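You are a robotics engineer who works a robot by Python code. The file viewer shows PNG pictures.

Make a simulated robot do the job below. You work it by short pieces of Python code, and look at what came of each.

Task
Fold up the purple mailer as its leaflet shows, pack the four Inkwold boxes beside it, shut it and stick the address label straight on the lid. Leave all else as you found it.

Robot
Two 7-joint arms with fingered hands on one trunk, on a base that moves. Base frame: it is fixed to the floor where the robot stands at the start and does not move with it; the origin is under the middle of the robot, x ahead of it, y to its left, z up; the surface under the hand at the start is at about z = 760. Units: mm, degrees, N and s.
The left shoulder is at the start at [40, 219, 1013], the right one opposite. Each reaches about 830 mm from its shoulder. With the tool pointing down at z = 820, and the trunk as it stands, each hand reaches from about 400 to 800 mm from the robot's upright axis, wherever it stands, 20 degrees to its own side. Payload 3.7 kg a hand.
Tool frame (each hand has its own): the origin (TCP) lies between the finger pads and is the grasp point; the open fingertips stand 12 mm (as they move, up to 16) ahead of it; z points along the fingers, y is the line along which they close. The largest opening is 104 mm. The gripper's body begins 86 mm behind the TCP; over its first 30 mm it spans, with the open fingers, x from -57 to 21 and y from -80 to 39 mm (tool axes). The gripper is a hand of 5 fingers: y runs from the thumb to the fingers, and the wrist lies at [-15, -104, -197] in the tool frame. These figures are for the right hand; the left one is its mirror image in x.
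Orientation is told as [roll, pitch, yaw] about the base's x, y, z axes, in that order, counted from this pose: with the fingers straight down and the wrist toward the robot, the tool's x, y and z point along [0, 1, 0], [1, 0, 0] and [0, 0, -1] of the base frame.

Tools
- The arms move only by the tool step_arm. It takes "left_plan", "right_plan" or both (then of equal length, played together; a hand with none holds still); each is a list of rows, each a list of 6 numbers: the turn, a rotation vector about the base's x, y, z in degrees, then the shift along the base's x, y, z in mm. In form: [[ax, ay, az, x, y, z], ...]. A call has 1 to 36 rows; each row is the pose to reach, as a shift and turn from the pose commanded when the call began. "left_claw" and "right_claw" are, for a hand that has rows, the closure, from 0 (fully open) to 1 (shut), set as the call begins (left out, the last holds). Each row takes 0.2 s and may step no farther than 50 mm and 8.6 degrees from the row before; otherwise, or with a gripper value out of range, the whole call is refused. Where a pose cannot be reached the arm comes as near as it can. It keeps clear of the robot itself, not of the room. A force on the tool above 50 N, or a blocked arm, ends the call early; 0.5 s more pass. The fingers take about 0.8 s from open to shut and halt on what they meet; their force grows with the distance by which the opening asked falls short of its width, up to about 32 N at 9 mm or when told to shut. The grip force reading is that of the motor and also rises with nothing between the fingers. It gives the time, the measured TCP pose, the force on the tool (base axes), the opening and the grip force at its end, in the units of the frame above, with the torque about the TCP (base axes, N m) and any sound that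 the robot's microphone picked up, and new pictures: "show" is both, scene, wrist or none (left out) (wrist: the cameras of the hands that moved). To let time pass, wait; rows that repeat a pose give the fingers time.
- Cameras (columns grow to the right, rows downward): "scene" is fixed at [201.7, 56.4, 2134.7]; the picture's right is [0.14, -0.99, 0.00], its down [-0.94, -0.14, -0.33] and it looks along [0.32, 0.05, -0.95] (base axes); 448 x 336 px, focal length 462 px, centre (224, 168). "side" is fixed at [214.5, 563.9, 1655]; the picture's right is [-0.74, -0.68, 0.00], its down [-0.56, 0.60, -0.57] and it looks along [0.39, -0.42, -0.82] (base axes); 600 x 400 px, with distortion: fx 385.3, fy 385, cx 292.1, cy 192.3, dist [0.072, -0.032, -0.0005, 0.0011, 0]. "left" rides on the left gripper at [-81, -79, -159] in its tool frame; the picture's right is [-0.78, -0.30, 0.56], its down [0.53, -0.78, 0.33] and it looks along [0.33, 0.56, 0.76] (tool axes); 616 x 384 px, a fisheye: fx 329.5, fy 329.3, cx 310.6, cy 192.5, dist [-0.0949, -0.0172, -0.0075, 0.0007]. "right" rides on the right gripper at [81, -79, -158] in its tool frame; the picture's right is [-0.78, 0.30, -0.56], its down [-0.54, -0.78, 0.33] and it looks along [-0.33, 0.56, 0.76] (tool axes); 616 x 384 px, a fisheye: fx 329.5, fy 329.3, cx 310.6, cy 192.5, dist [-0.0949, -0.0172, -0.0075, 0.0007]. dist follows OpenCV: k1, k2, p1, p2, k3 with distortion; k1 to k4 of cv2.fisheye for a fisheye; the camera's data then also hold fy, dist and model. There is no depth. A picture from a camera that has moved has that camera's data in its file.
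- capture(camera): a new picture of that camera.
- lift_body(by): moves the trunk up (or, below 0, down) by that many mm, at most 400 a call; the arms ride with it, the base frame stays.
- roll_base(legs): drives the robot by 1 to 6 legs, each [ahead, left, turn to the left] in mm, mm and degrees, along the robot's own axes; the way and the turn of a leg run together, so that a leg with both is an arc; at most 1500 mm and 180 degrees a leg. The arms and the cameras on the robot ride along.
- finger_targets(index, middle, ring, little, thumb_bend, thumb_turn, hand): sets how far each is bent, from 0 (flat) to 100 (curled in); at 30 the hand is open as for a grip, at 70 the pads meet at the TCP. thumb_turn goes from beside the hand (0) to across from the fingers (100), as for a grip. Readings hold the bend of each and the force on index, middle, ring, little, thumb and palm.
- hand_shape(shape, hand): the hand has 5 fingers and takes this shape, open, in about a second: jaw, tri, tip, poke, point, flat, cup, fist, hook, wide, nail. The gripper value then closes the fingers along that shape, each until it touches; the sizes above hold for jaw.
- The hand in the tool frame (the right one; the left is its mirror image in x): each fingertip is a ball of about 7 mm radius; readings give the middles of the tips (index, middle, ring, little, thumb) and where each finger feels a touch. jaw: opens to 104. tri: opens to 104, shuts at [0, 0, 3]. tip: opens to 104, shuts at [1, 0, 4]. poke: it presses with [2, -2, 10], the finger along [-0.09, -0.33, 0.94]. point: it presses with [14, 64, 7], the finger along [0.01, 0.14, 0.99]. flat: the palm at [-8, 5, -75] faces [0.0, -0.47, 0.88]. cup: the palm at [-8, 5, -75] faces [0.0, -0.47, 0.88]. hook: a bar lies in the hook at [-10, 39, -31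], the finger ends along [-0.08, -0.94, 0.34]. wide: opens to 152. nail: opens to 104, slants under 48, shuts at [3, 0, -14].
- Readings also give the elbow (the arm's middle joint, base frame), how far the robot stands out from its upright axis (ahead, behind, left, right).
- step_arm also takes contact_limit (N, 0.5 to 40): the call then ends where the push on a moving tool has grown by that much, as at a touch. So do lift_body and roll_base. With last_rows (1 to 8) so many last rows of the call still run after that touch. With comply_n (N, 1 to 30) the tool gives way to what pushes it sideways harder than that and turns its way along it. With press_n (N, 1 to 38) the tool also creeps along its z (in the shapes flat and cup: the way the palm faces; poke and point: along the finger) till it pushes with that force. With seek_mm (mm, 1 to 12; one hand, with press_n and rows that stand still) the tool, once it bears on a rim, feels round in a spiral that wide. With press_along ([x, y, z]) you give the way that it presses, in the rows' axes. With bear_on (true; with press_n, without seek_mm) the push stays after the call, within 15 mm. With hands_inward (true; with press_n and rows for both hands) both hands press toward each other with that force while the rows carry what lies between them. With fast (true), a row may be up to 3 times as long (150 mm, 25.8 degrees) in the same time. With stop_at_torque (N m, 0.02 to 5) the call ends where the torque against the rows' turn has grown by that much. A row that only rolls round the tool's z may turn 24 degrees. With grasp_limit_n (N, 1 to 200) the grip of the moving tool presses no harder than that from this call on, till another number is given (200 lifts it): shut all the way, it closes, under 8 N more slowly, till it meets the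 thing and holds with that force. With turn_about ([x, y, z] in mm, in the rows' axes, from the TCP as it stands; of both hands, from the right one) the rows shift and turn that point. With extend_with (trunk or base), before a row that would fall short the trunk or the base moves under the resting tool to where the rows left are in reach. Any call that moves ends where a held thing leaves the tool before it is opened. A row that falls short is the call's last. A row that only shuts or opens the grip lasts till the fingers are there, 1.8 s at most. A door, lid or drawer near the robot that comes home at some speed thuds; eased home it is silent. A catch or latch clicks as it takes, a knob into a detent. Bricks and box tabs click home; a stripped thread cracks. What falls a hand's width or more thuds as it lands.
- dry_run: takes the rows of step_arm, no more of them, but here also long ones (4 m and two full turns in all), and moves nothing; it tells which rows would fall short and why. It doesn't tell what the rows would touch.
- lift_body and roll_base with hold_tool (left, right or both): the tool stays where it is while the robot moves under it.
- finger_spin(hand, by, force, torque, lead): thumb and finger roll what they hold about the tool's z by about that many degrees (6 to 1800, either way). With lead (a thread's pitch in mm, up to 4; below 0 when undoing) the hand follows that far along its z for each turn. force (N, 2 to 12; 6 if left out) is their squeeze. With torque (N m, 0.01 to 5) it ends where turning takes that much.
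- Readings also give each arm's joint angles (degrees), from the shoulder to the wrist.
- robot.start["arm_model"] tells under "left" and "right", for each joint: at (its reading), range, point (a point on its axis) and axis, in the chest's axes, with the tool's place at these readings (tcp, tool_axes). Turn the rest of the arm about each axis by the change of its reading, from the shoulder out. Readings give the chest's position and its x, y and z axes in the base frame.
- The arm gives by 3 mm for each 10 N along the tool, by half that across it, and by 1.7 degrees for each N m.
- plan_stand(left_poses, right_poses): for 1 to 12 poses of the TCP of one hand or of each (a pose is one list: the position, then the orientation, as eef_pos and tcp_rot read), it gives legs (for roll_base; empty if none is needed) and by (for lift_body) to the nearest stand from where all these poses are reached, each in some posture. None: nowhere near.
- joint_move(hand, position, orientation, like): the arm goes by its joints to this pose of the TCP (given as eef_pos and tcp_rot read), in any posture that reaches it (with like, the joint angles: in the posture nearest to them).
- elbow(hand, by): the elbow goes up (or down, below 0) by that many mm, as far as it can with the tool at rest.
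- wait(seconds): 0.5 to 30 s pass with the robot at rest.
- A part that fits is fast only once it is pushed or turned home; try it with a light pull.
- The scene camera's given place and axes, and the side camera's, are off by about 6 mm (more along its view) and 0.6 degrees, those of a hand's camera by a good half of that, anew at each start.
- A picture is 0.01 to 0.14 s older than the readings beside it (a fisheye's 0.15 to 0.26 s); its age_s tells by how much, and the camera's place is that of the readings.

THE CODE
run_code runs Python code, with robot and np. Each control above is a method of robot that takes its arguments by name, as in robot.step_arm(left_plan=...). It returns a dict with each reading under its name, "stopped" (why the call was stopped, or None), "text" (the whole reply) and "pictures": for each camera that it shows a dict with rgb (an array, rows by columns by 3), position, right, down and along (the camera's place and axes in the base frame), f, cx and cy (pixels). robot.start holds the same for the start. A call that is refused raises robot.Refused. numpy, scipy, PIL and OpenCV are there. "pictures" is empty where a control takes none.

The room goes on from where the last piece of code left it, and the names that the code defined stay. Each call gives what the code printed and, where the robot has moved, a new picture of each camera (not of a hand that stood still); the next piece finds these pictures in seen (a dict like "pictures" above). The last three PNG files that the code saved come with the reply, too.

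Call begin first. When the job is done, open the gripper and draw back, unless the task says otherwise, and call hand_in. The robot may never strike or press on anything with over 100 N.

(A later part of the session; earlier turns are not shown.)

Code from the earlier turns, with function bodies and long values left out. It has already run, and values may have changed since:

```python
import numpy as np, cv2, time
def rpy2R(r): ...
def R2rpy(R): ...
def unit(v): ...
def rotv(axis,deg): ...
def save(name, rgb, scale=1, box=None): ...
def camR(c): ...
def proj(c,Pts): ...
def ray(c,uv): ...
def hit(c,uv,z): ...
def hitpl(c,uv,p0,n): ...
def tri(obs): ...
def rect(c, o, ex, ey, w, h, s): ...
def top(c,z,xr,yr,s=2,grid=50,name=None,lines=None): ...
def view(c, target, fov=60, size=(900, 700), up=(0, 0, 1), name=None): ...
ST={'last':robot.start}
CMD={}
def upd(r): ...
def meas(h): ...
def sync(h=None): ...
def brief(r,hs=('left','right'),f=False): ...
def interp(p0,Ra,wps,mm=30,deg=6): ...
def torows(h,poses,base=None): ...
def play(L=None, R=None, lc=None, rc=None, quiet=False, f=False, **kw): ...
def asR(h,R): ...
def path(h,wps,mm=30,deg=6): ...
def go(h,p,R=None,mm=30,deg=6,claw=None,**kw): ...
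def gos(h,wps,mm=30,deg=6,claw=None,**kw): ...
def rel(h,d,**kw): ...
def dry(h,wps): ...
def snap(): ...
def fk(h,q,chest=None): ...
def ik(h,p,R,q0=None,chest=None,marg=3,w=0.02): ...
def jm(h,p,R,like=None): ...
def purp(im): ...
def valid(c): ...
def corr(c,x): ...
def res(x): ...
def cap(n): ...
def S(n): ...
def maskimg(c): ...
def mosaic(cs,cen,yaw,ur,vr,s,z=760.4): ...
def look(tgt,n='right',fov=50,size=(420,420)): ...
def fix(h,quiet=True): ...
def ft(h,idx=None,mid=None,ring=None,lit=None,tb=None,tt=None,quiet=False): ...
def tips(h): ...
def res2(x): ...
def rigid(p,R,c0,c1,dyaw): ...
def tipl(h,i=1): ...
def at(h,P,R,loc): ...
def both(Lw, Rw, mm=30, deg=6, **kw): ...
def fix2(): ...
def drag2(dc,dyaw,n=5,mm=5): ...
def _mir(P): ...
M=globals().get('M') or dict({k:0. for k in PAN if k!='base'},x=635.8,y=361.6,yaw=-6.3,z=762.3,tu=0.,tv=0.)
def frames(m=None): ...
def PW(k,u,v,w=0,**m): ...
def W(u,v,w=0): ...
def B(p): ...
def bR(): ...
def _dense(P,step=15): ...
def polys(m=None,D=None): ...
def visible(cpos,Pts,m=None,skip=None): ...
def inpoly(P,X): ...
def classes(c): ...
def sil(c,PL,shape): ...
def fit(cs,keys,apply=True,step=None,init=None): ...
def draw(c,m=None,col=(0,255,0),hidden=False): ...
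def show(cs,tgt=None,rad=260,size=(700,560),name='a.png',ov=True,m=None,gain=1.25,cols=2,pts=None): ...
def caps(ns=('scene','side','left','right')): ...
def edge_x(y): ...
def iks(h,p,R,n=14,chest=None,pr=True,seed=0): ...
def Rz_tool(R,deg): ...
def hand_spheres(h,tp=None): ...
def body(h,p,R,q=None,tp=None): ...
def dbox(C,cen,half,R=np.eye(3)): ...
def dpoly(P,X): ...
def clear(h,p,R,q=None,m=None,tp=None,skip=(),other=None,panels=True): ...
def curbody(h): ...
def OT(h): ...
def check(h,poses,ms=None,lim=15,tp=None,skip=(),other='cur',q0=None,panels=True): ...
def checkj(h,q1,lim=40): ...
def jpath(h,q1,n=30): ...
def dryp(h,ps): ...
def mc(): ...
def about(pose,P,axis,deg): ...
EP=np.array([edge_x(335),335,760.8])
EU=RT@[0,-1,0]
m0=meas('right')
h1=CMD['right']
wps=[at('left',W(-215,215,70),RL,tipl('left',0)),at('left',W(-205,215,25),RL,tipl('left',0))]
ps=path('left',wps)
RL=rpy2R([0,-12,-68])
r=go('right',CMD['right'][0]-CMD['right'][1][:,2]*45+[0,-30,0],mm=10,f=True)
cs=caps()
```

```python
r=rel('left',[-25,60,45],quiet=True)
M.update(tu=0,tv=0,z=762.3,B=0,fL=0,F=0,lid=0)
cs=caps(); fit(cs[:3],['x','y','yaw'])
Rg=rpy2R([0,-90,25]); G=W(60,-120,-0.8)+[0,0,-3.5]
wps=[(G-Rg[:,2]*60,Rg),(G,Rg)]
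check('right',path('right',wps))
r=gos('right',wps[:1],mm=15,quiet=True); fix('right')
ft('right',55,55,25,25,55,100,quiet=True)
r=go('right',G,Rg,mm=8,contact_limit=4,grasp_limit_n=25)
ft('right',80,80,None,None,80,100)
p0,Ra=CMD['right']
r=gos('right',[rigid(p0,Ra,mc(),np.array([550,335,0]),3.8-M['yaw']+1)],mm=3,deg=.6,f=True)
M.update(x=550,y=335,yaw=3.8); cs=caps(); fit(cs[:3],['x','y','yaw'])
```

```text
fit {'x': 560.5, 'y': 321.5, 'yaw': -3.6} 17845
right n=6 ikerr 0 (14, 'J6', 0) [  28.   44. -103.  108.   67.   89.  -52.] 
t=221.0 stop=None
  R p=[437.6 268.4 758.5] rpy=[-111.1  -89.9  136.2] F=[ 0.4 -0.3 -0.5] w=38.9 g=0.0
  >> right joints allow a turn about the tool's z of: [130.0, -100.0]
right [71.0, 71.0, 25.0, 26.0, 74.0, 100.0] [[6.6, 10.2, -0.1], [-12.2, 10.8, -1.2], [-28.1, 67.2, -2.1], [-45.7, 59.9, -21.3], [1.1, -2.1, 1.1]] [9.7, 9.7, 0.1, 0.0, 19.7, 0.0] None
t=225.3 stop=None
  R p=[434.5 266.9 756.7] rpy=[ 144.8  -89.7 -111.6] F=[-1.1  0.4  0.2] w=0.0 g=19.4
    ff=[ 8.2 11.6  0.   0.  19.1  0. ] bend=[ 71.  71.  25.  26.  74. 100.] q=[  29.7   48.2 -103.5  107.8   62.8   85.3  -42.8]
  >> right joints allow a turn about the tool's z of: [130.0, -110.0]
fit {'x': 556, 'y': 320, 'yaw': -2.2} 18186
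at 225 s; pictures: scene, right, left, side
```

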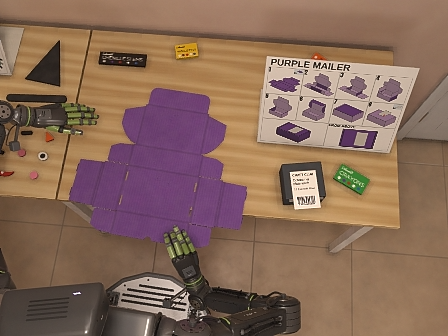

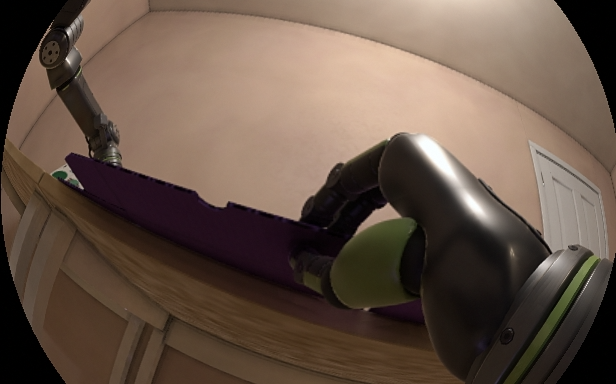

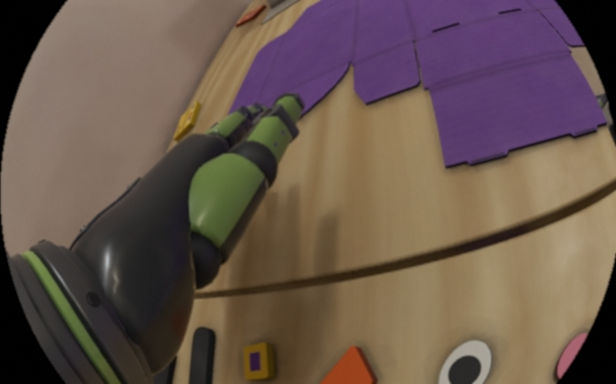

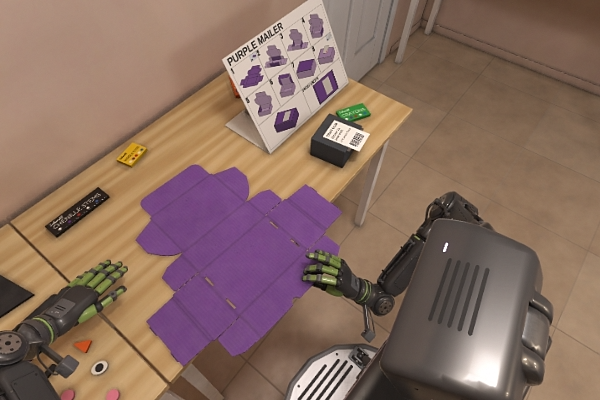

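```python
for it in range(3):
    p0,Ra=CMD['right']; d=3.8-M['yaw']
    if abs(d)<0.7 and np.hypot(M['x']-550,M['y']-335)<4: break
    p1,R1=rigid(p0,Ra,mc(),np.array([550,335,0]),d)
    if it==0: p1[2]+=2
    r=gos('right',[(p1,R1)],mm=3,deg=.8,quiet=True)
    cs=caps(('scene','side','left')); fit(cs,['x','y','yaw'])
brief(r,['right'],True); print(r['right_wrist_torque'], r['right_fingertips'])
```

```text
fit {'x': 555.5, 'y': 326, 'yaw': -0.4} 18766
fit {'x': 551.0, 'y': 335.0, 'yaw': 3.8} 18269
t=228.5 stop=None
  R p=[433.7 269.8 760.8] rpy=[-47.6 -90.   91.2] F=[0.5 0.1 0.9] w=0.0 g=18.9
    ff=[ 8.3 10.4  0.   0.  18.9  0. ] bend=[ 71.  71.  25.  26.  74. 100.] q=[  35.8   50.6 -107.1  106.7   59.2   82.2  -32. ]
  >> right joints allow a turn about the tool's z of: [130.0, -150.0]
[-0.13, 0.0, -0.06] [[6.6, 10.2, -0.1], [-11.6, 10.7, -1.8], [-28.1, 67.2, -2.1], [-45.7, 59.9, -21.3], [1.1, -2.1, 1.1]]
at 229 s; pictures: scene, right, side
```

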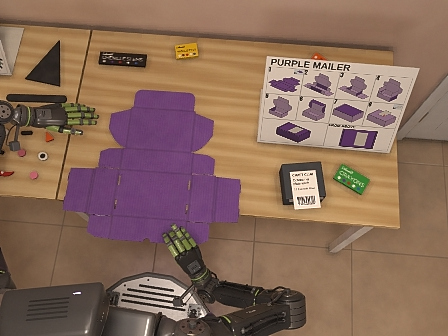

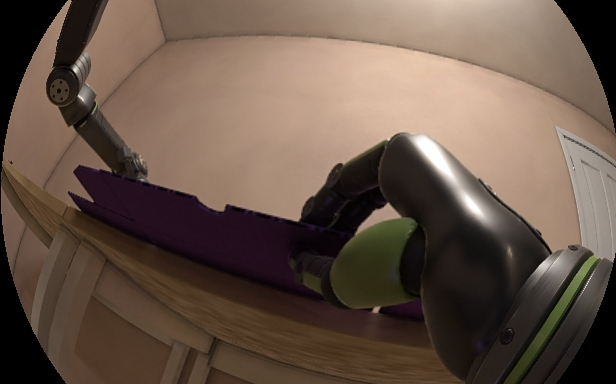

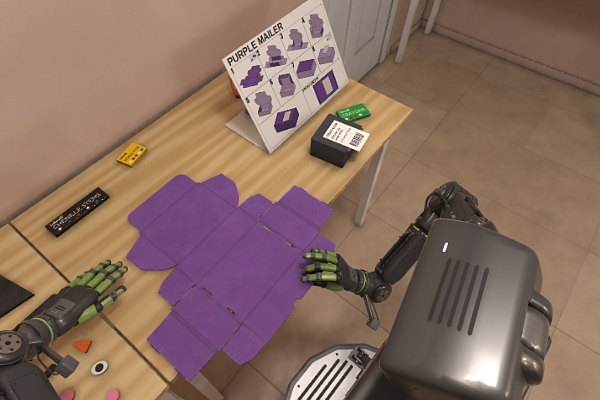

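```python
r=go('right',CMD['right'][0]+[0,0,-2],rotv([0,0,1],-2)@CMD['right'][1],quiet=True)
ft('right',62,62,None,None,62,100,quiet=True); ft('right',45,45,30,30,45,100,quiet=True)
p0,Ra=CMD['right']
wps=[(p0+[-45,-25,0],Ra),([385,140,790],Ra),([410,110,880],Ra)]
ps=path('right',wps,mm=15); check('right',ps,lim=25)
if dryp('right',ps):
    r=play(R=ps,f=True)
    tgt=(np.array([480,170,900.]),rpy2R([0,0,20]))
    q1,e=ik('right',*tgt,[100,50,-95,110,70,-60,30]); print(q1,e); checkj('right',q1,80)
    ps=jpath('right',q1,26); dryp('right',ps)
```

```text
right n=19 ikerr 0 (20, 'J4', 18) [  43.   89. -106.  124.   54.   85.  -11.] F:25(palm@0) eFR:17(palm@0)
every row is in reach
t=235.5 stop=None
  R p=[410.1 108.8 879.4] rpy=[ 86.7 -89.8 -45.1] F=[-0.1  0.3 -0.6] w=65.0 g=0.1
    ff=[0.  0.  0.  0.1 0.  0. ] bend=[45. 45. 30. 30. 45. 99.] q=[  39.9   88.9 -103.3  124.5   53.7   85.1  -10.8]
  >> right joints allow a turn about the tool's z of: [60.0, -150.0]
[107.3  66.5 -90.3 139.   76.2 -72.9  56.1] 0.007044452170636628
joint path table:70(tip4@10) base:55(tip4@9) F:54(tip4@9) eFR:54(tip4@8) SR:55(tip4@9) tR:76(tip4@5) iR:79(tip4@4)
every row is in reach
at 236 s; pictures: scene, right, side
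```

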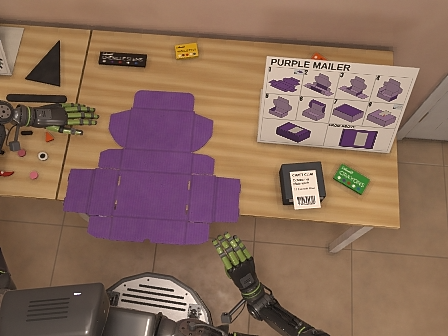

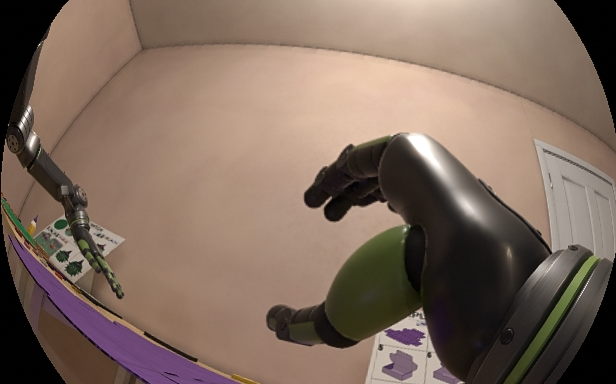

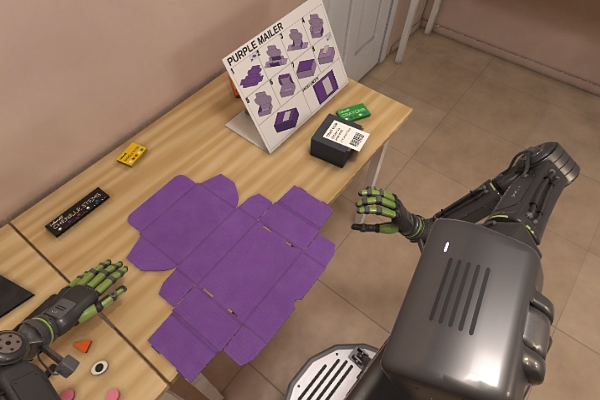

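```python
r=play(R=ps,f=True)
r=upd(robot.hand_shape(shape='jaw',hand='right'))
RH=rpy2R([0,0,14])
r=go('right',W(0,-12,60),RH,claw=0.15,quiet=True); r=go('right',W(0,-12,20),RH,quiet=True); fix('right')
cs=caps(); fit(cs,['x','y','yaw'],apply=False); fit(cs[2:],['x','y','yaw'])
print(B(tips('right')))
r=rel('right',[0,0,-14],mm=2,contact_limit=3,f=True); print(B(tips('right')))
```

```text
t=241.2 stop=None
  R p=[478.2 169.7 900. ] rpy=[ 0.1 -0.1 19.7] F=[ 0.9 -0.4  0.1] w=65.0 g=0.1
    ff=[0.  0.  0.  0.  0.1 0. ] bend=[45. 45. 30. 30. 45. 99.] q=[101.4  66.8 -82.9 139.9  76.  -76.1  56.2]
  >> right joints allow a turn about the tool's z of: [140.0, -220.0]
fit {'x': 549.0, 'y': 336.5, 'yaw': 4.2} 31453
fit {'x': 547.5, 'y': 337.5, 'yaw': 3.8} 6041
[[ -9.5  38.2  15.3]
 [  5.8  44.4  17.1]
 [ 22.3  47.4  20.4]
 [ 37.4  50.   37.3]
 [ 13.7 -59.5  18. ]]
t=248.2 stop=stopped in row 7 (right hand): the force on the tool changed by as much as was asked; the commanded pose now lies on the row's line, as far along as the tool got
  R p=[539.  332.6 775.1] rpy=[ 0.  -0.2 14.1] F=[0.2 0.6 1.1] w=84.9 g=0.1
    ff=[0.  1.7 0.  0.1 0.1 0. ] bend=[35. 36. 36. 36. 38. 98.] q=[ 84.7  27.8 -95.8 120.8  44.5 -79.7  84.1]
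  >> right joints allow a turn about the tool's z of: [100.0, -230.0]
  >> stopped in row 7 (right hand): the force on the tool changed by as much as was asked; the commanded pose now lies on the row's line, as far along as the tool got
[[-12.   43.5  10.8]
 [  5.8  43.    9.3]
 [ 22.   47.5  12.3]
 [ 37.1  50.   29.2]
 [ 13.4 -59.5   9.6]]
at 248 s; pictures: scene, right, side
```

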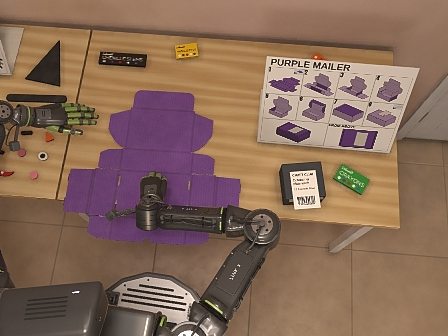

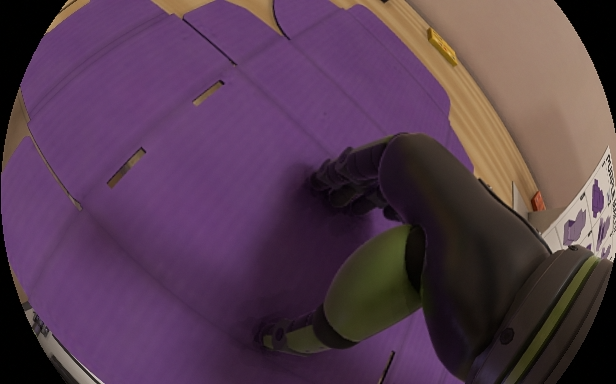

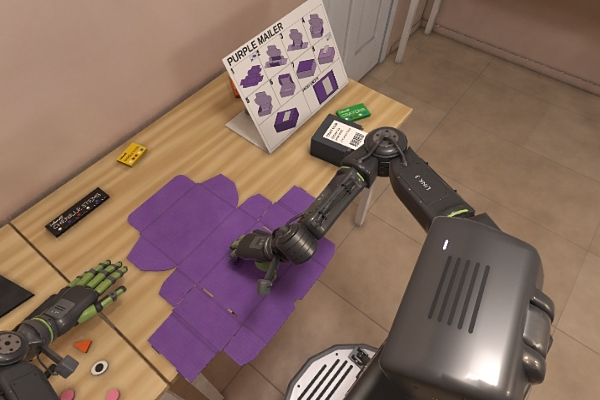

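```python
EP=W(0,-38,-1.5); EU=bR()[:,0]
r=rel('right',[0,0,-2.5],mm=1,f=True)
HD0=CMD['right']
r=play(R=[about((HD0[0]+[0,0,-1.0*a/12],HD0[1]),EP,EU,a) for a in np.linspace(1,12,12)],f=True)
cs=caps(); M.update(tu=9,z=768); fit(cs,['x','y','yaw','tu','z'])
show([cs[1],cs[2]],W(-120,180,20),rad=170)
```

```text
t=249.1 stop=None
  R p=[538.  334.  773.3] rpy=[-0.1 -0.3 14. ] F=[-0.5 -0.5  4.3] w=86.0 g=0.0
    ff=[0.  3.9 0.1 0.1 0.  0.1] bend=[36. 36. 36. 36. 37. 98.] q=[ 84.6  27.7 -95.9 120.9  44.1 -79.8  84.3]
  >> right joints allow a turn about the tool's z of: [100.0, -230.0]
t=251.7 stop=None
  R p=[536.  333.5 779.4] rpy=[ -1.8 -11.3  14.1] F=[ 0.  -0.4  6.5] w=88.6 g=0.0
    ff=[0.  0.7 0.1 0.  5.2 0.1] bend=[36. 36. 36. 36. 36. 98.] q=[ 82.5  27.8 -99.1 127.5  28.2 -84.7  90.9]
  >> right joints allow a turn about the tool's z of: [80.0, -60.0]
fit {'x': 550.0, 'y': 336.0, 'yaw': 4.2, 'tu': 9.1, 'z': 764} 31427
at 252 s; pictures: scene, right, side, a.png
```

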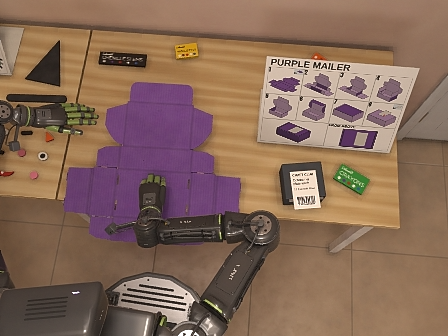

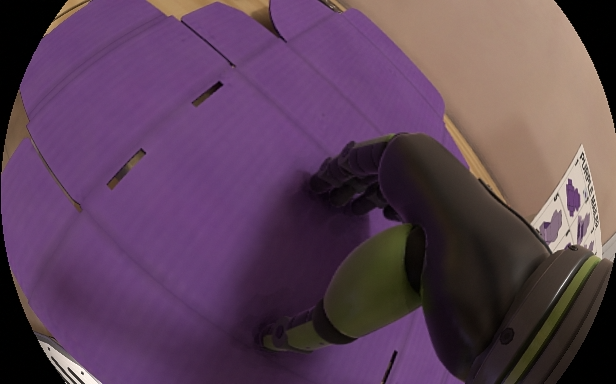

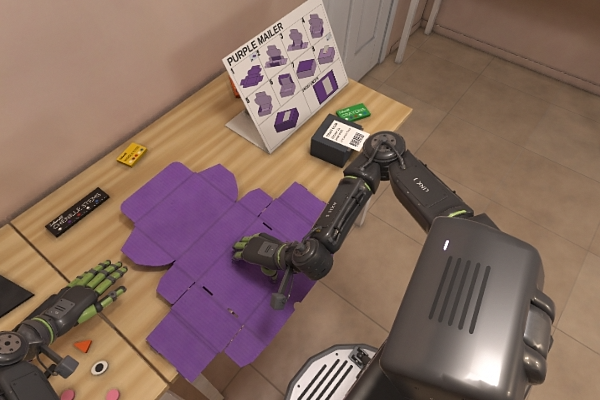

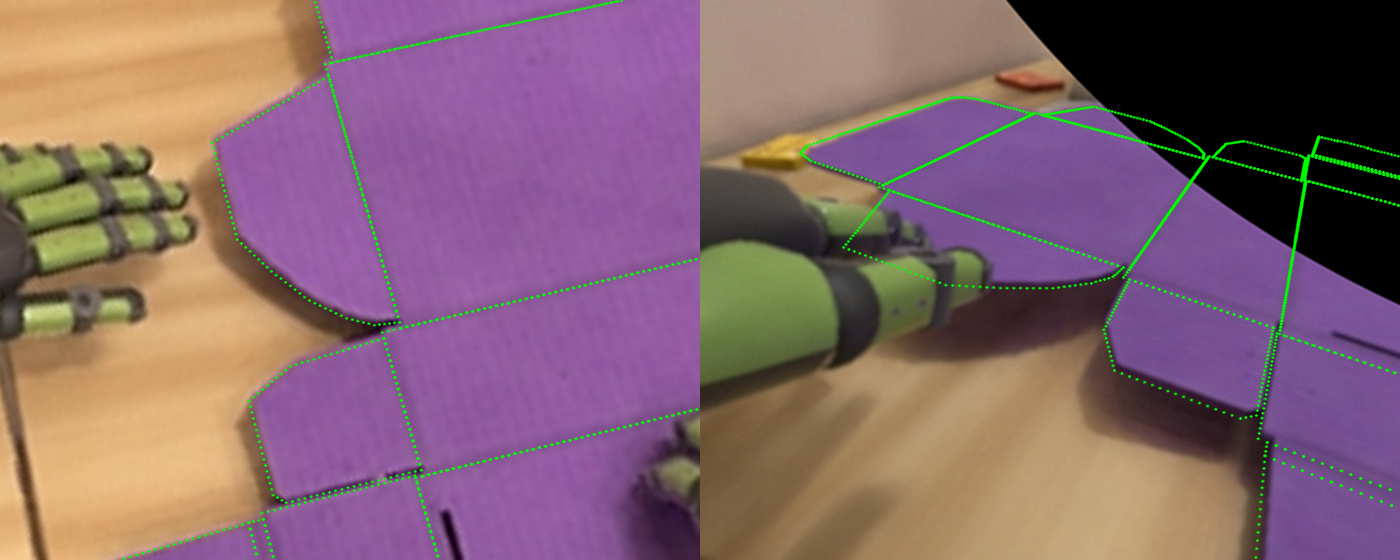

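```python
ft('left',tb=0,tt=0,quiet=True); ft('left',tb=0,tt=0,quiet=True); ft('left',tb=0,tt=0)
M.update(x=547.5,y=337.5,yaw=3.8,tu=10.5,z=769)
RL=rpy2R([0,-13,-68])
wps=[at('left',W(-200,205,21),RL,tipl('left',0)),at('left',W(-135,218,21),RL,tipl('left',0))]
check('left',path('left',wps))
r=gos('left',wps,mm=8,contact_limit=3,f=True); print(B(tips('left')))
def lidpose(th,r=145,u=-128,off=-9.5):
    yaw=3.8+np.interp(th,[10,30,75],[-72,-74,-90]); pit=np.interp(th,[10,35],[-13,-32])
    P=PW('B',np.interp(th,[10,30],[-135,u]),74+r,off,B=th,tu=0,tv=0,z=762.3)
    return at('left',P,[0,pit,yaw],tipl('left',0))
ths=np.arange(20,101,4.)
check('left',[lidpose(t) for t in ths],ms=[dict(B=t,tu=0,z=762.3) for t in ths])
print(clear('right',*HD0,m=dict(B=100,tu=0,z=762.3)))
```

```text
left [0.0, 3.0, 1.0, 10.0, 0.0, 3.0] [[-12.0, 95.9, -23.8], [11.6, 102.2, -16.1], [32.9, 97.1, -24.6], [52.3, 69.6, -30.0], [-106.7, -45.8, -90.4]] [0.0, 0.0, 0.0, 0.1, 0.0, 0.0] None
left n=5 ikerr 0 (41, 'J6', 0) [ 63.  34. -51.  48. 104. -69. -70.] table:9(tip1@2) fL:-7(f0@4)
t=260.5 stop=None
  L p=[732.6 574.6 738.3] rpy=[ -0.1 -13.2 -68.3] F=[ 0.1 -0.1  0.4] w=168.7 g=0.2
    ff=[0.3 0.  0.1 0.  0.  0.1] bend=[ 0.  3.  1. 10.  0.  3.] q=[ 61.8  33.7 -49.3  48.9 103.2 -69.6 -69.8]
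  >> left joints allow a turn about the tool's z of: [20.0, -180.0]
[[-136.7  217.7   23.7]
 [-136.7  240.9   15. ]
 [-149.8  259.1   22.1]
 [-182.4  269.    21. ]
 [-253.7   79.    53.7]]
left n=21 ikerr 0 (32, 'J6', 14) [ 47.  48. -35.  81. 124. -76. -70.] fL:-10(f0@7)
{'table': (np.float64(0.9825854383850583), 'tip1'), 'disp': (np.float64(336.55012322369976), 'palm'), 'leaflet': (np.float64(308.98390274252046), 'tip3'), 'wall': (np.float64(532.458455973571), 'f2'), 'base': (np.float64(-1.6821858068030906), 'tip4'), 'F': (np.float64(6.884977102946051), 'tip4'), 'B': (np.float64(5.294436810784372), 'f2'), 'eFR': (np.float64(94.24654117052233), 'tip4'), 'eFL': (np.float64(116.98077480906869), 'th'), 'eBR': (np.float64(67.70143430164948), 'f3'), 'eBL': (np.float64(95.55757825387616), 'f0'), 'SR': (np.float64(76.68176919289024), 'tip3'), 'SL': (np.float64(99.10501886171106), 'tip0'), 'tR': (np.float64(147.54334661872474), 'tip3'), 'tL': (np.float64(172.00007019184628), 'tip0'), 'iR': (np.float64(154.43798558531284), 'tip3'), 'iL': (np.float64(178.99431473718857), 'tip0'), 'lid': (np.float64(8.709162468501116), 'f3'), 'fR': (np.float64(58.714173779296864), 'f3'), 'fL': (np.float64(89.86905090473792), 'f0'), 'tuck': (np.float64(83.17639817085733), 'flange')}
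at 261 s; pictures: scene, left, side
```

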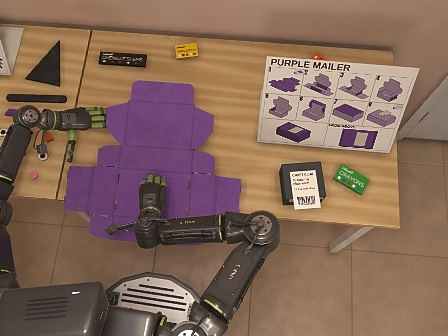

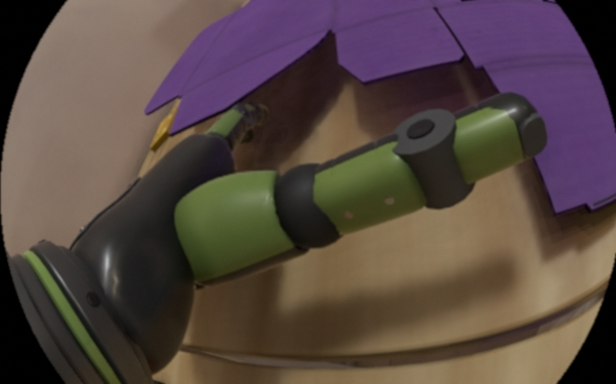

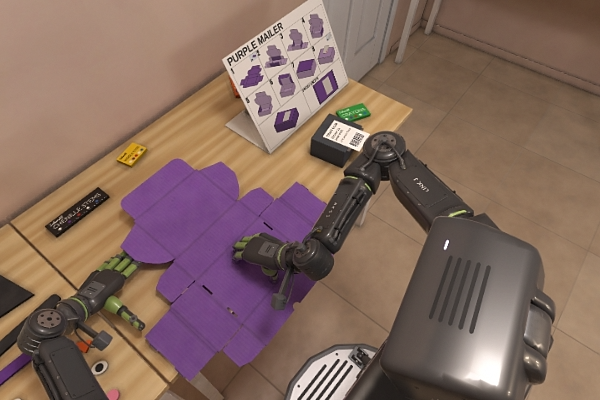

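```python
Rr=[about((HD0[0]+[0,0,-1.2],HD0[1]),EP,EU,a) for a in np.linspace(11,0,10)]
Ll=path('left',[lidpose(15)],mm=3,deg=1)
r=play(L=Ll,R=Rr,f=True)
M.update(tu=0,z=762.3)
for seg in ([18,21,24,27,30],[33,36,39,42,45]):
    r=play(L=[lidpose(t) for t in seg]+[lidpose(seg[-1])]*2,R=[CMD['right']],f=True)
cs=caps(); M.update(B=46); fit(cs,['x','y','yaw','B','lid','fL'])
show([cs[1],cs[3]],W(-40,120,60),rad=230)
```

```text
t=263.1 stop=None
  L p=[732.7 568.6 736.8] rpy=[ -0.1 -16.7 -68.7] F=[ 0.3  1.1 -2. ] w=169.4 g=0.6
    ff=[2.1 0.  0.  0.  0.  0.1] bend=[ 0.  3.  1. 10.  0.  3.] q=[ 59.8  33.2 -47.   47.7 105.6 -69.  -73.5]
  R p=[540.7 332.8 773.5] rpy=[ 0.2 -0.9 13.6] F=[ 0.3 -0.2  5.9] w=87.3 g=0.1
    ff=[0.  5.3 0.  0.  0.8 0. ] bend=[36. 36. 36. 36. 37. 98.] q=[ 83.2  27.8 -95.7 120.7  42.4 -80.   84.7]
  >> left joints allow a turn about the tool's z of: [20.0, -190.0]
  >> right joints allow a turn about the tool's z of: [100.0, -230.0]
t=265.2 stop=None
  L p=[728.6 555.8 751.7] rpy=[  0.  -28.  -70.5] F=[-0.1  1.7 -2.3] w=169.4 g=1.8
    ff=[2.7 0.  0.  0.  0.1 0.1] bend=[ 0.  3.  1. 10.  0.  3.] q=[ 55.5  32.9 -40.   47.6 113.3 -70.3 -80.6]
  R p=[541.3 333.1 775.1] rpy=[ 0.1 -1.2 13.2] F=[ 0.4 -1.1  6.9] w=87.3 g=0.1
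    ff=[0.  6.5 0.  0.1 0.2 0. ] bend=[36. 36. 36. 36. 37. 98.] q=[ 83.3  27.9 -95.7 120.9  42.1 -80.1  84.9]
  >> left joints allow a turn about the tool's z of: [20.0, -40.0]
  >> right joints allow a turn about the tool's z of: [100.0, -230.0]
t=267.2 stop=None
  L p=[714.9 546.9 780.9] rpy=[ -0.1 -32.2 -75.7] F=[ 0.6  0.7 -1.3] w=172.9 g=0.4
    ff=[1.7 0.  0.  0.  0.1 0.1] bend=[ 0.  3.  1. 10.  0.  3.] q=[ 56.1  33.1 -37.7  48.5 116.3 -76.  -82. ]
  R p=[541.4 332.1 775. ] rpy=[ 0.  -0.9 13.7] F=[ 0.1 -0.1  7. ] w=86.8 g=0.1
    ff=[0.  6.8 0.  0.  0.3 0. ] bend=[36. 37. 36. 36. 37. 98.] q=[ 83.3  27.9 -95.7 120.8  42.4 -79.9  84.5]
  >> left joints allow a turn about the tool's z of: [20.0, -50.0]
  >> right joints allow a turn about the tool's z of: [100.0, -230.0]
fit {'x': 550.0, 'y': 335.5, 'yaw': 3.4, 'B': 46, 'lid': -2.0, 'fL': 11.0} 32333
at 267 s; pictures: scene, right, left, side, a.png
```

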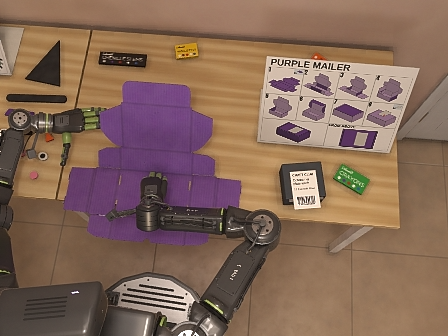

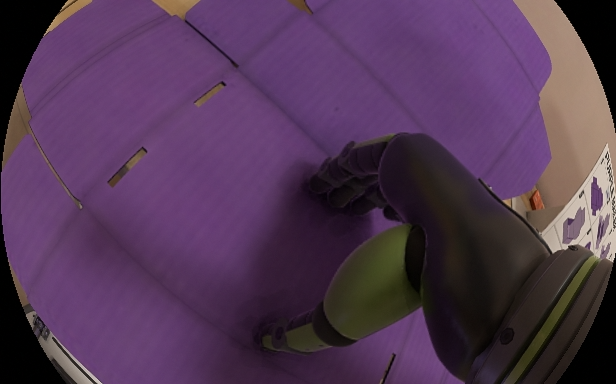

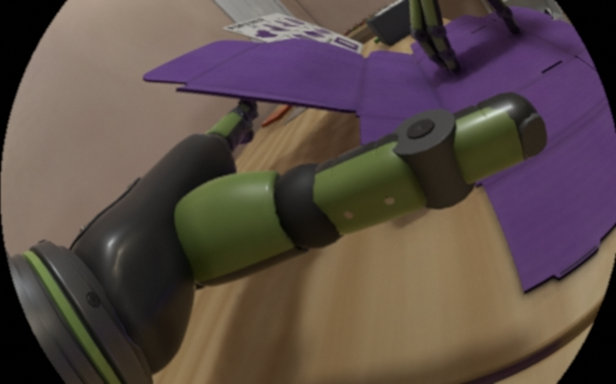

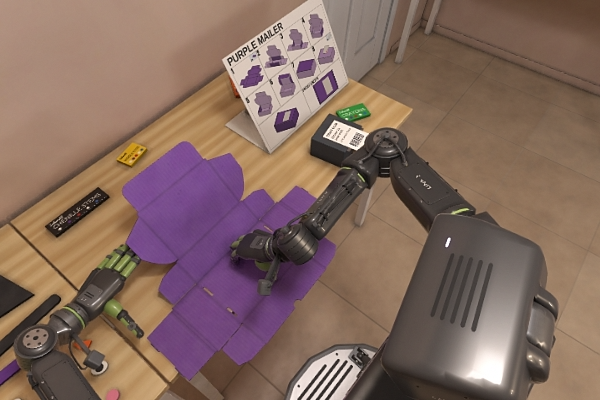

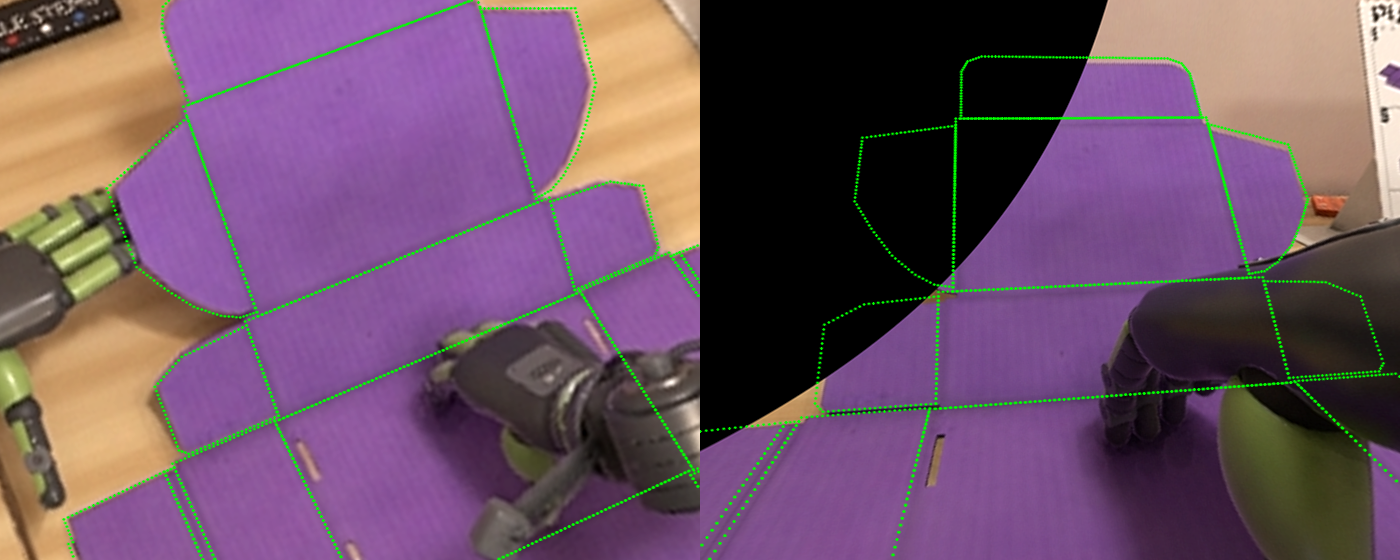

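```python
M.update(x=547.5,y=337.5,yaw=3.8,lid=0)
r=rel('right',[0,0,-2.2],mm=1,f=True)
for seg in (np.arange(48,76,3.),np.arange(78,100,3.)):
    r=play(L=[lidpose(t) for t in seg]+[lidpose(seg[-1])]*2,R=[CMD['right']],f=True)
cs=caps(); M.update(B=99,fL=3); fit(cs,['x','y','yaw','B','lid','fL'])
show([cs[1],cs[0]],W(-40,60,120),rad=260)
```

```text
t=268.5 stop=None
  R p=[539.6 332.  774.3] rpy=[ 0.1 -1.1 13.7] F=[-1.4 -1.3 10.3] w=87.4 g=0.0
    ff=[0.1 9.  0.  0.  1.2 0. ] bend=[36. 36. 36. 36. 37. 98.] q=[ 83.1  27.9 -95.7 121.   42.  -79.9  84.7]
  >> right joints allow a turn about the tool's z of: [100.0, -230.0]
t=271.4 stop=None
  L p=[655.2 537.3 841.2] rpy=[  0.  -32.2 -86.5] F=[ 0.6  0.2 -0.3] w=163.8 g=0.8
    ff=[1.4 0.1 0.  0.  0.  0. ] bend=[ 0.  3.  1. 10.  0.  3.] q=[ 55.9  39.7 -37.8  64.5 120.7 -82.7 -74.3]
  R p=[539.3 332.4 774.7] rpy=[ 0.2 -0.6 14. ] F=[-1.1  0.5 12.9] w=90.1 g=6.1
    ff=[0.1 5.7 0.  0.  6.5 0.1] bend=[40. 38. 36. 36. 33. 99.] q=[ 83.2  27.9 -95.5 120.7  42.8 -79.7  84.2]
  >> left joints allow a turn about the tool's z of: [50.0, -250.0]
  >> right joints allow a turn about the tool's z of: [100.0, -230.0]
t=274.4 stop=None
  L p=[616.2 538.9 829.4] rpy=[  0.  -32.3 -86.4] F=[1.3 0.5 0. ] w=172.2 g=1.0
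    ff=[1.1 0.1 0.  0.  0.1 0. ] bend=[ 8.  3.  1. 10.  0.  3.] q=[ 47.6  45.1 -34.7  76.7 121.9 -78.7 -71.8]
  R p=[539.5 332.4 774.3] rpy=[ 0.1 -0.6 13.9] F=[ 0.4  0.7 11.6] w=86.2 g=0.3
    ff=[0.  6.6 0.1 0.  3.9 0. ] bend=[36. 38. 36. 36. 37. 99.] q=[ 83.2  27.9 -95.6 120.6  42.8 -79.7  84.2]
  >> left joints allow a turn about the tool's z of: [110.0, -220.0]
  >> right joints allow a turn about the tool's z of: [100.0, -230.0]
fit {'x': 549.0, 'y': 335.5, 'yaw': 3.5, 'B': 88.0, 'lid': 2.0, 'fL': 17.0} 34615
at 274 s; pictures: scene, left, side, a.png
```

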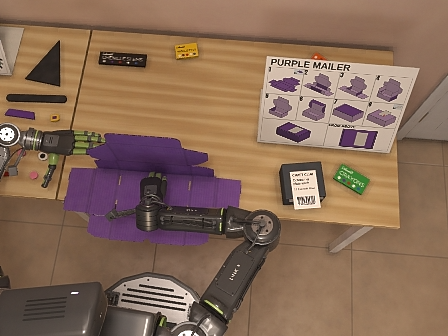

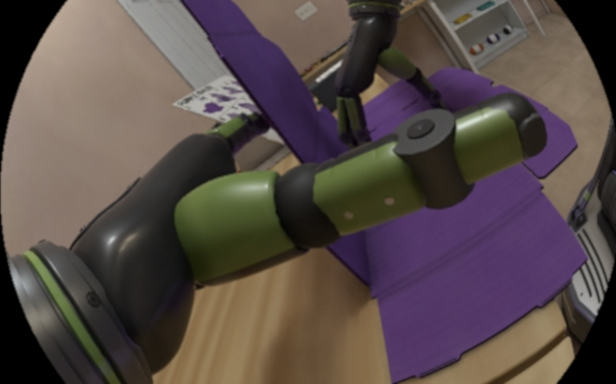

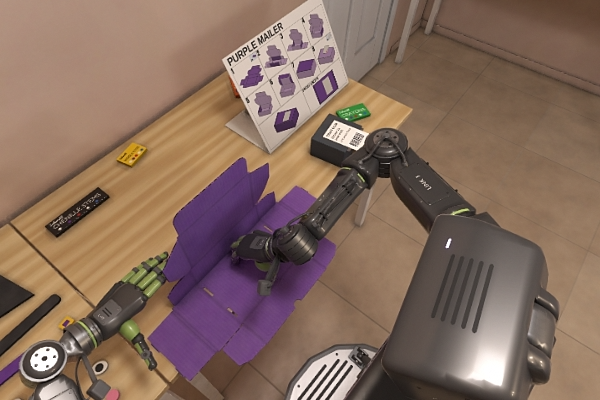

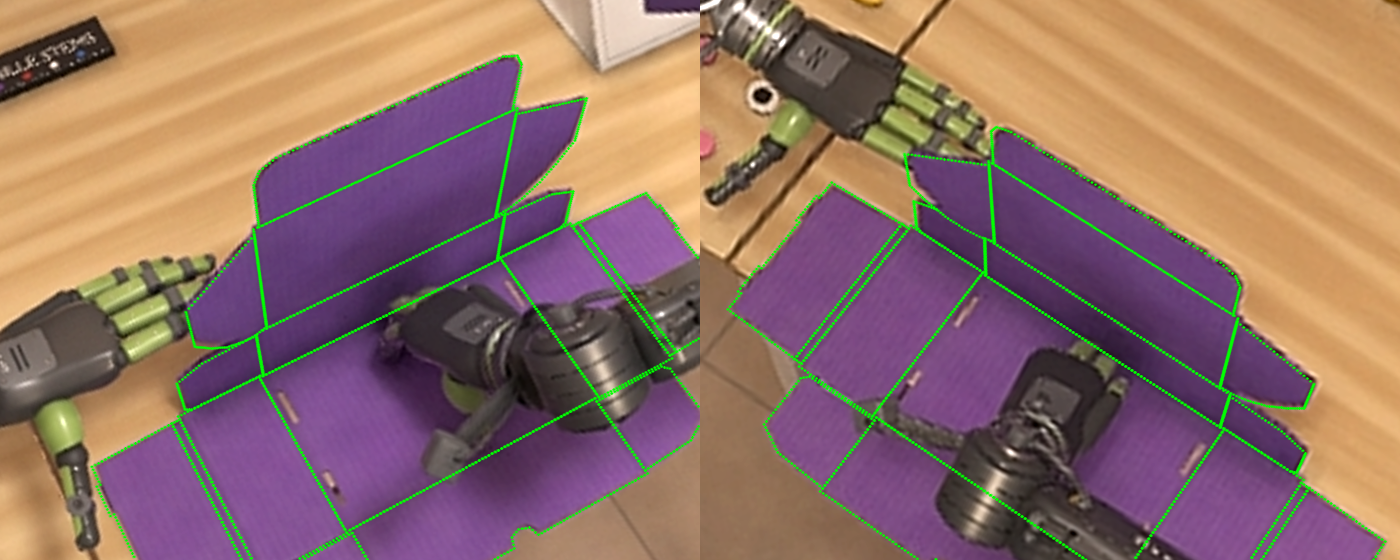

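```python
seg=np.arange(96,50,-4.)
r=play(L=[lidpose(t) for t in seg]+[lidpose(seg[-1])]*2,f=True)
cs=caps(); M.update(B=65,fL=5); fit(cs,['B','lid','fL'])
show([cs[1],cs[0]],W(-40,60,120),rad=260)
```

```text
t=277.5 stop=None
  L p=[697.5 539.5 807.3] rpy=[  0.  -32.4 -78.4] F=[ 0.3 -0.2 -0.5] w=168.1 g=0.3
    ff=[0.4 0.  0.  0.  0.1 0.1] bend=[ 1.  3.  1. 10.  0.  3.] q=[ 55.3  35.8 -37.4  56.9 116.9 -76.4 -76.9]
  >> left joints allow a turn about the tool's z of: [30.0, -230.0]
fit {'B': 57.0, 'lid': 2.5, 'fL': 8.5} 31207
at 277 s; pictures: scene, left, side, a.png
```

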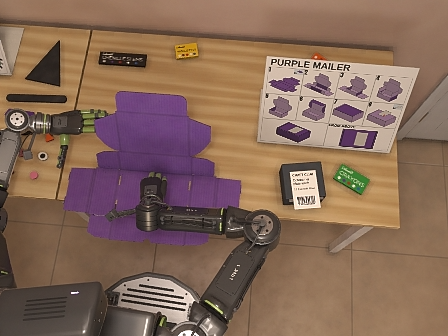

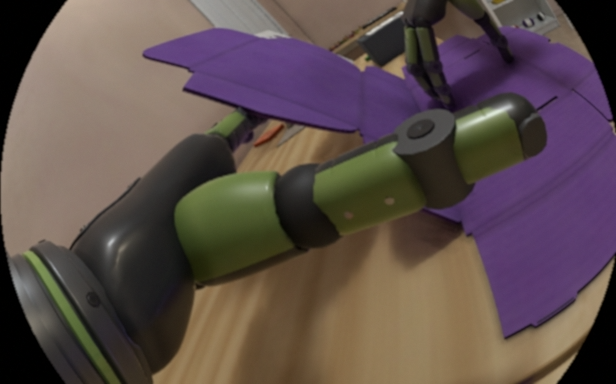

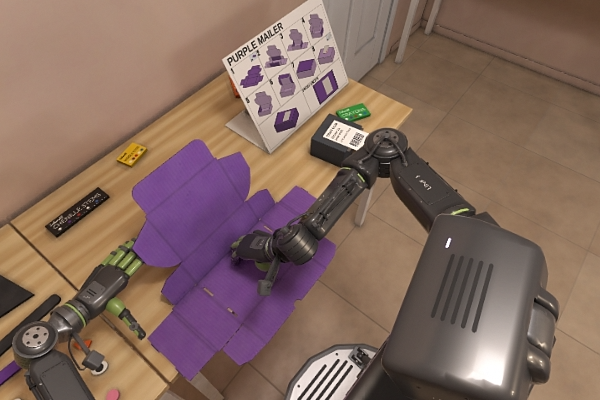

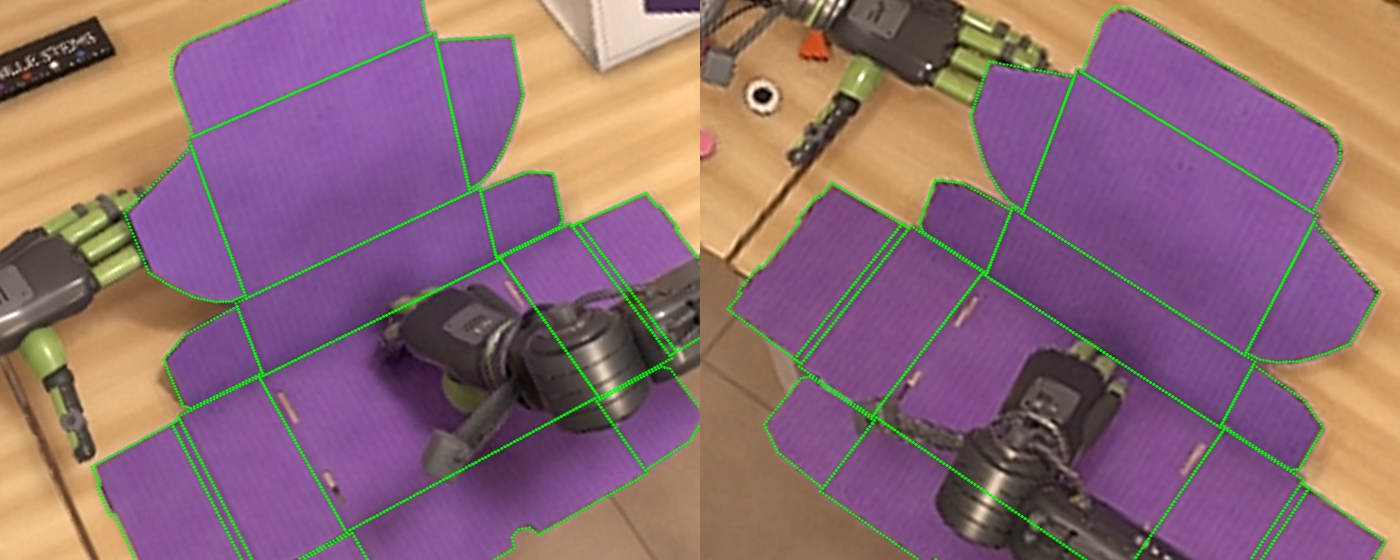

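```python
seg=np.arange(49,33,-3.)
r=play(L=[lidpose(t) for t in seg]+[lidpose(seg[-1])]*2,f=True)
cs=caps(); M.update(B=48); fit(cs,['B','lid','fL'])
r=rel('right',[0,0,8],mm=4,quiet=True)
r=go('right',W(25,-60,60),[0,0,28],quiet=True)
def flat(h,b=(10,3,10,10)):
    upd(robot.hand_shape(shape='flat',hand=h)); ft(h,*b,quiet=True); ft(h,*b,quiet=True)
flat('right')
RH=rpy2R([0,0,30])
wps=[at('right',W(-15,20,40),RH,tipl('right')),at('right',W(-15,20,17),RH,tipl('right'))]
check('right',path('right',wps))
print({k:v for k,v in clear('right',*wps[-1],m=dict(B=132)).items() if v[0]<40})
cs=caps(); fit(cs,['x','y','yaw','B'])
```

```text
t=279.4 stop=None
  L p=[728.4 545.4 765.5] rpy=[  0.4 -31.4 -72.3] F=[ 0.5  0.6 -0.5] w=168.8 g=0.1
    ff=[0. 0. 0. 0. 0. 0.] bend=[ 0.  3.  0. 10.  0.  3.] q=[ 55.6  31.5 -37.1  46.8 113.9 -72.3 -82. ]
  >> left joints allow a turn about the tool's z of: [20.0, -50.0]
fit {'B': 48, 'lid': 8.5, 'fL': 9.5} 31373
t=280.6 stop=stopped in row 2 (right hand): the held thing left the tool; the commanded pose is now the measured one
  R p=[538.6 332.5 776.3] rpy=[ 0.  -0.1 13.9] F=[-0.5  0.1  0.2] w=88.8 g=0.0
  >> right joints allow a turn about the tool's z of: [100.0, -230.0]
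  >> stopped in row 2 (right hand): the held thing left the tool; the commanded pose is now the measured one
right n=3 ikerr 0 (9, 'J4', 1) [ 81.  38. -98. 134.  40. -73.  74.] table:8(tip0@2) base:6(tip0@2)
{'table': (np.float64(8.0), 'tip0'), 'base': (np.float64(6.499999999999998), 'tip0'), 'B': (np.float64(15.086920291010188), 'f3'), 'lid': (np.float64(-2.431625556755243), 'flange'), 'fR': (np.float64(19.50905629370135), 'palm'), 'tuck': (np.float64(-25.5478953155517), 'wrist')}
fit {'x': 550.0, 'y': 335.0, 'yaw': 3.5, 'B': 48.5} 30431
at 285 s; pictures: scene, right, left, side
```

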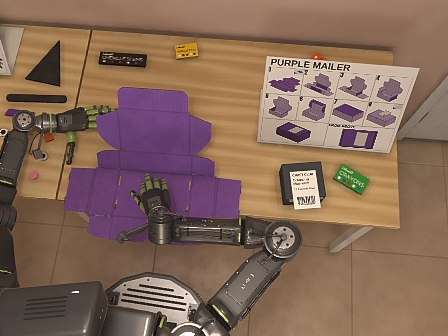

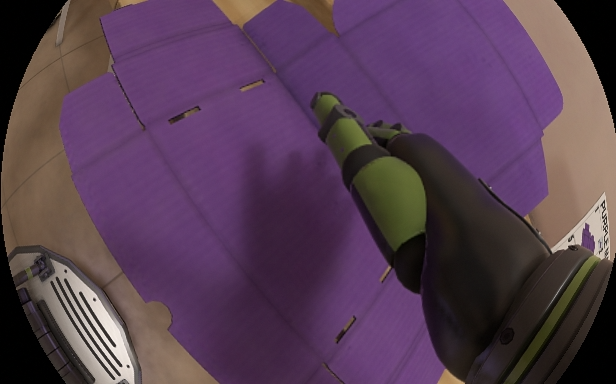

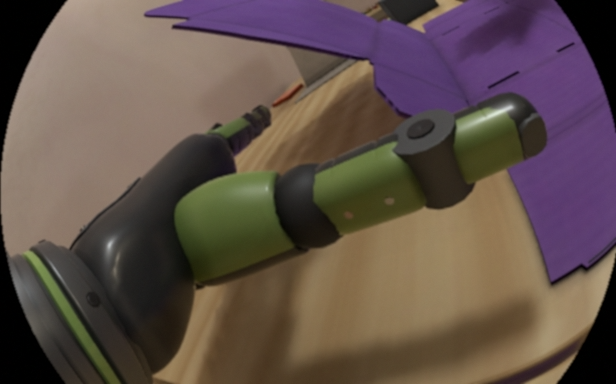

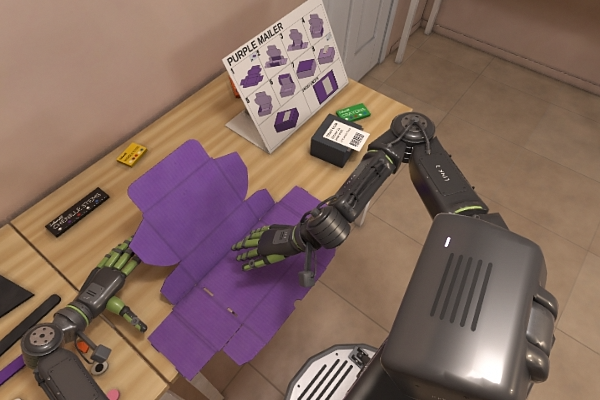

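```python
mm_=dict(B=132,lid=12,fL=10)
for yaw in (30,45,60):
  for pit in (-12,-20):
    for uv in ((0,15),(10,0)):
        p,R=at('right',W(uv[0],uv[1],7),[0,pit,yaw],tipl('right')); q,e=ik('right',p,R)
        c=clear('right',p,R,q,m=mm_); c2=clear('right',p,R,q,m=mm_,skip=[('base','tip'),('base','f0'),('base','f1'),('base','f2'),('table','tip'),('table','f0'),('table','f1'),('table','f2')])
        print(yaw,pit,uv,round(e),np.round(q),{k:(round(v[0]),v[1]) for k,v in c2.items() if v[0]<25})
```

```text
30 -12 (0, 15) 0 [  69.   45. -102.  137.   13.  -67.   78.] {'table': (15, 'f3'), 'base': (14, 'f3'), 'F': (17, 'th'), 'lid': (25, 'f3'), 'tuck': (17, 'wrist')}
30 -12 (10, 0) 0 [  68.   47. -102.  140.   11.  -68.   78.] {'table': (15, 'f3'), 'base': (14, 'f3'), 'F': (17, 'th')}
30 -20 (0, 15) 0 [  62.   46. -103.  136.   -4.  -64.   82.] {'table': (10, 'f3'), 'base': (8, 'f3'), 'F': (2, 'th')}
30 -20 (10, 0) 0 [  61.   49. -104.  139.   -7.  -65.   83.] {'table': (10, 'f3'), 'base': (8, 'f3'), 'F': (2, 'th')}
45 -12 (0, 15) 0 [  73.   55. -101.  132.   25.  -43.   57.] {'table': (15, 'f3'), 'base': (14, 'f3'), 'F': (17, 'th'), 'B': (19, 'f3'), 'lid': (16, 'f3'), 'fR': (17, 'flange'), 'tuck': (22, 'flange')}
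45 -12 (10, 0) 0 [  72.   58. -102.  135.   23.  -43.   57.] {'table': (15, 'f3'), 'base': (14, 'f3'), 'F': (17, 'th'), 'lid': (24, 'f3')}
45 -20 (0, 15) 0 [ 62.  57. -98. 131.   7. -37.  64.] {'table': (10, 'f3'), 'base': (8, 'f3'), 'F': (2, 'th'), 'lid': (24, 'f3')}
45 -20 (10, 0) 0 [ 61.  60. -99. 134.   5. -36.  65.] {'table': (10, 'f3'), 'base': (8, 'f3'), 'F': (2, 'th')}
60 -12 (0, 15) 0 [  88.   56. -115.  123.   52.  -21.   27.] {'table': (15, 'f3'), 'base': (14, 'f3'), 'F': (17, 'th'), 'B': (5, 'f3'), 'lid': (6, 'f3'), 'fR': (-8, 'flange')}
60 -12 (10, 0) 0 [  87.   59. -116.  126.   51.  -21.   26.] {'table': (15, 'f3'), 'base': (14, 'f3'), 'F': (17, 'th'), 'B': (17, 'f3'), 'lid': (15, 'f3'), 'fR': (5, 'flange')}
60 -20 (0, 15) 0 [  80.   58. -113.  121.   31.  -12.   41.] {'table': (10, 'f3'), 'base': (7, 'th'), 'F': (2, 'th'), 'B': (12, 'f3'), 'eFR': (20, 'th'), 'SR': (21, 'th'), 'lid': (14, 'f3'), 'fR': (17, 'flange')}
60 -20 (10, 0) 0 [  80.   61. -114.  123.   30.  -12.   40.] {'table': (10, 'f3'), 'base': (8, 'f3'), 'F': (2, 'th'), 'B': (24, 'f3'), 'eFR': (16, 'th'), 'SR': (24, 'palm'), 'lid': (22, 'f3')}
at 285 s; pictures: none, as the robot has not moved
```

```python
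M.update(x=548.5,y=336.5,yaw=3.7)
RH=rpy2R([0,-12,42])
r=gos('right',[at('right',W(0,12,40),RH,tipl('right')),at('right',W(0,12,22),RH,tipl('right'))],quiet=True); fix('right')
r=rel('right',[0,0,-16],mm=2,contact_limit=3,quiet=True)
r=rel('right',[0,0,-3.5],mm=1,f=True); print(B(tips('right')))
def lidpose(th,r=140,u=-92,off=-9.5):
    yaw=3.8+np.interp(th,[30,45,75,100],[-74,-80,-93,-104]); pit=np.interp(th,[10,35],[-13,-32])
    P=PW('B',np.interp(th,[35,55],[-125,u]),74+r,off,B=th,tu=0,tv=0,z=762.3)
    return at('left',P,[0,pit,yaw],tipl('left',0))
ths=np.arange(36,145,4.)
check('left',[lidpose(t) for t in ths],ms=[dict(B=t-8,lid=8) for t in ths],lim=25)
dryp('left',[lidpose(t) for t in ths])
```

```text
t=289.5 stop=stopped in row 8 (right hand): the force on the tool changed by as much as was asked; the commanded pose now lies on the row's line, as far along as the tool got
  R p=[479.4 280.3 736. ] rpy=[ -0.3 -13.   42.1] F=[ 0.6 -0.2  4.4] w=38.8 g=1.6
  >> right joints allow a turn about the tool's z of: [70.0, -40.0]
  >> stopped in row 8 (right hand): the force on the tool changed by as much as was asked; the commanded pose now lies on the row's line, as far along as the tool got
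t=290.8 stop=None
  R p=[479.6 278.5 734. ] rpy=[  0.  -12.9  42.2] F=[-0.3 -0.5  4.4] w=38.5 g=2.1
    ff=[1.3 0.1 2.7 0.  0.  0. ] bend=[ 6.  3.  9.  8. 33.  5.] q=[ 69.1  53.9 -99.5 135.5  19.  -48.9  62.1]
  >> right joints allow a turn about the tool's z of: [70.0, -40.0]
[[ -6.2 -15.4   6.6]
 [  1.8   9.4   9.9]
 [ 25.5  10.5   6. ]
 [ 55.4   8.2  16.8]
 [ -5.9 -61.7  31. ]]
left n=28 ikerr 0 (23, 'J6', 16) [ 38.  45. -36.  88. 122. -80. -77.] B:24(tip3@27) lid:-8(f0@11) fL:-10(f0@6)
every row is in reach
at 291 s; pictures: scene, right, side
```

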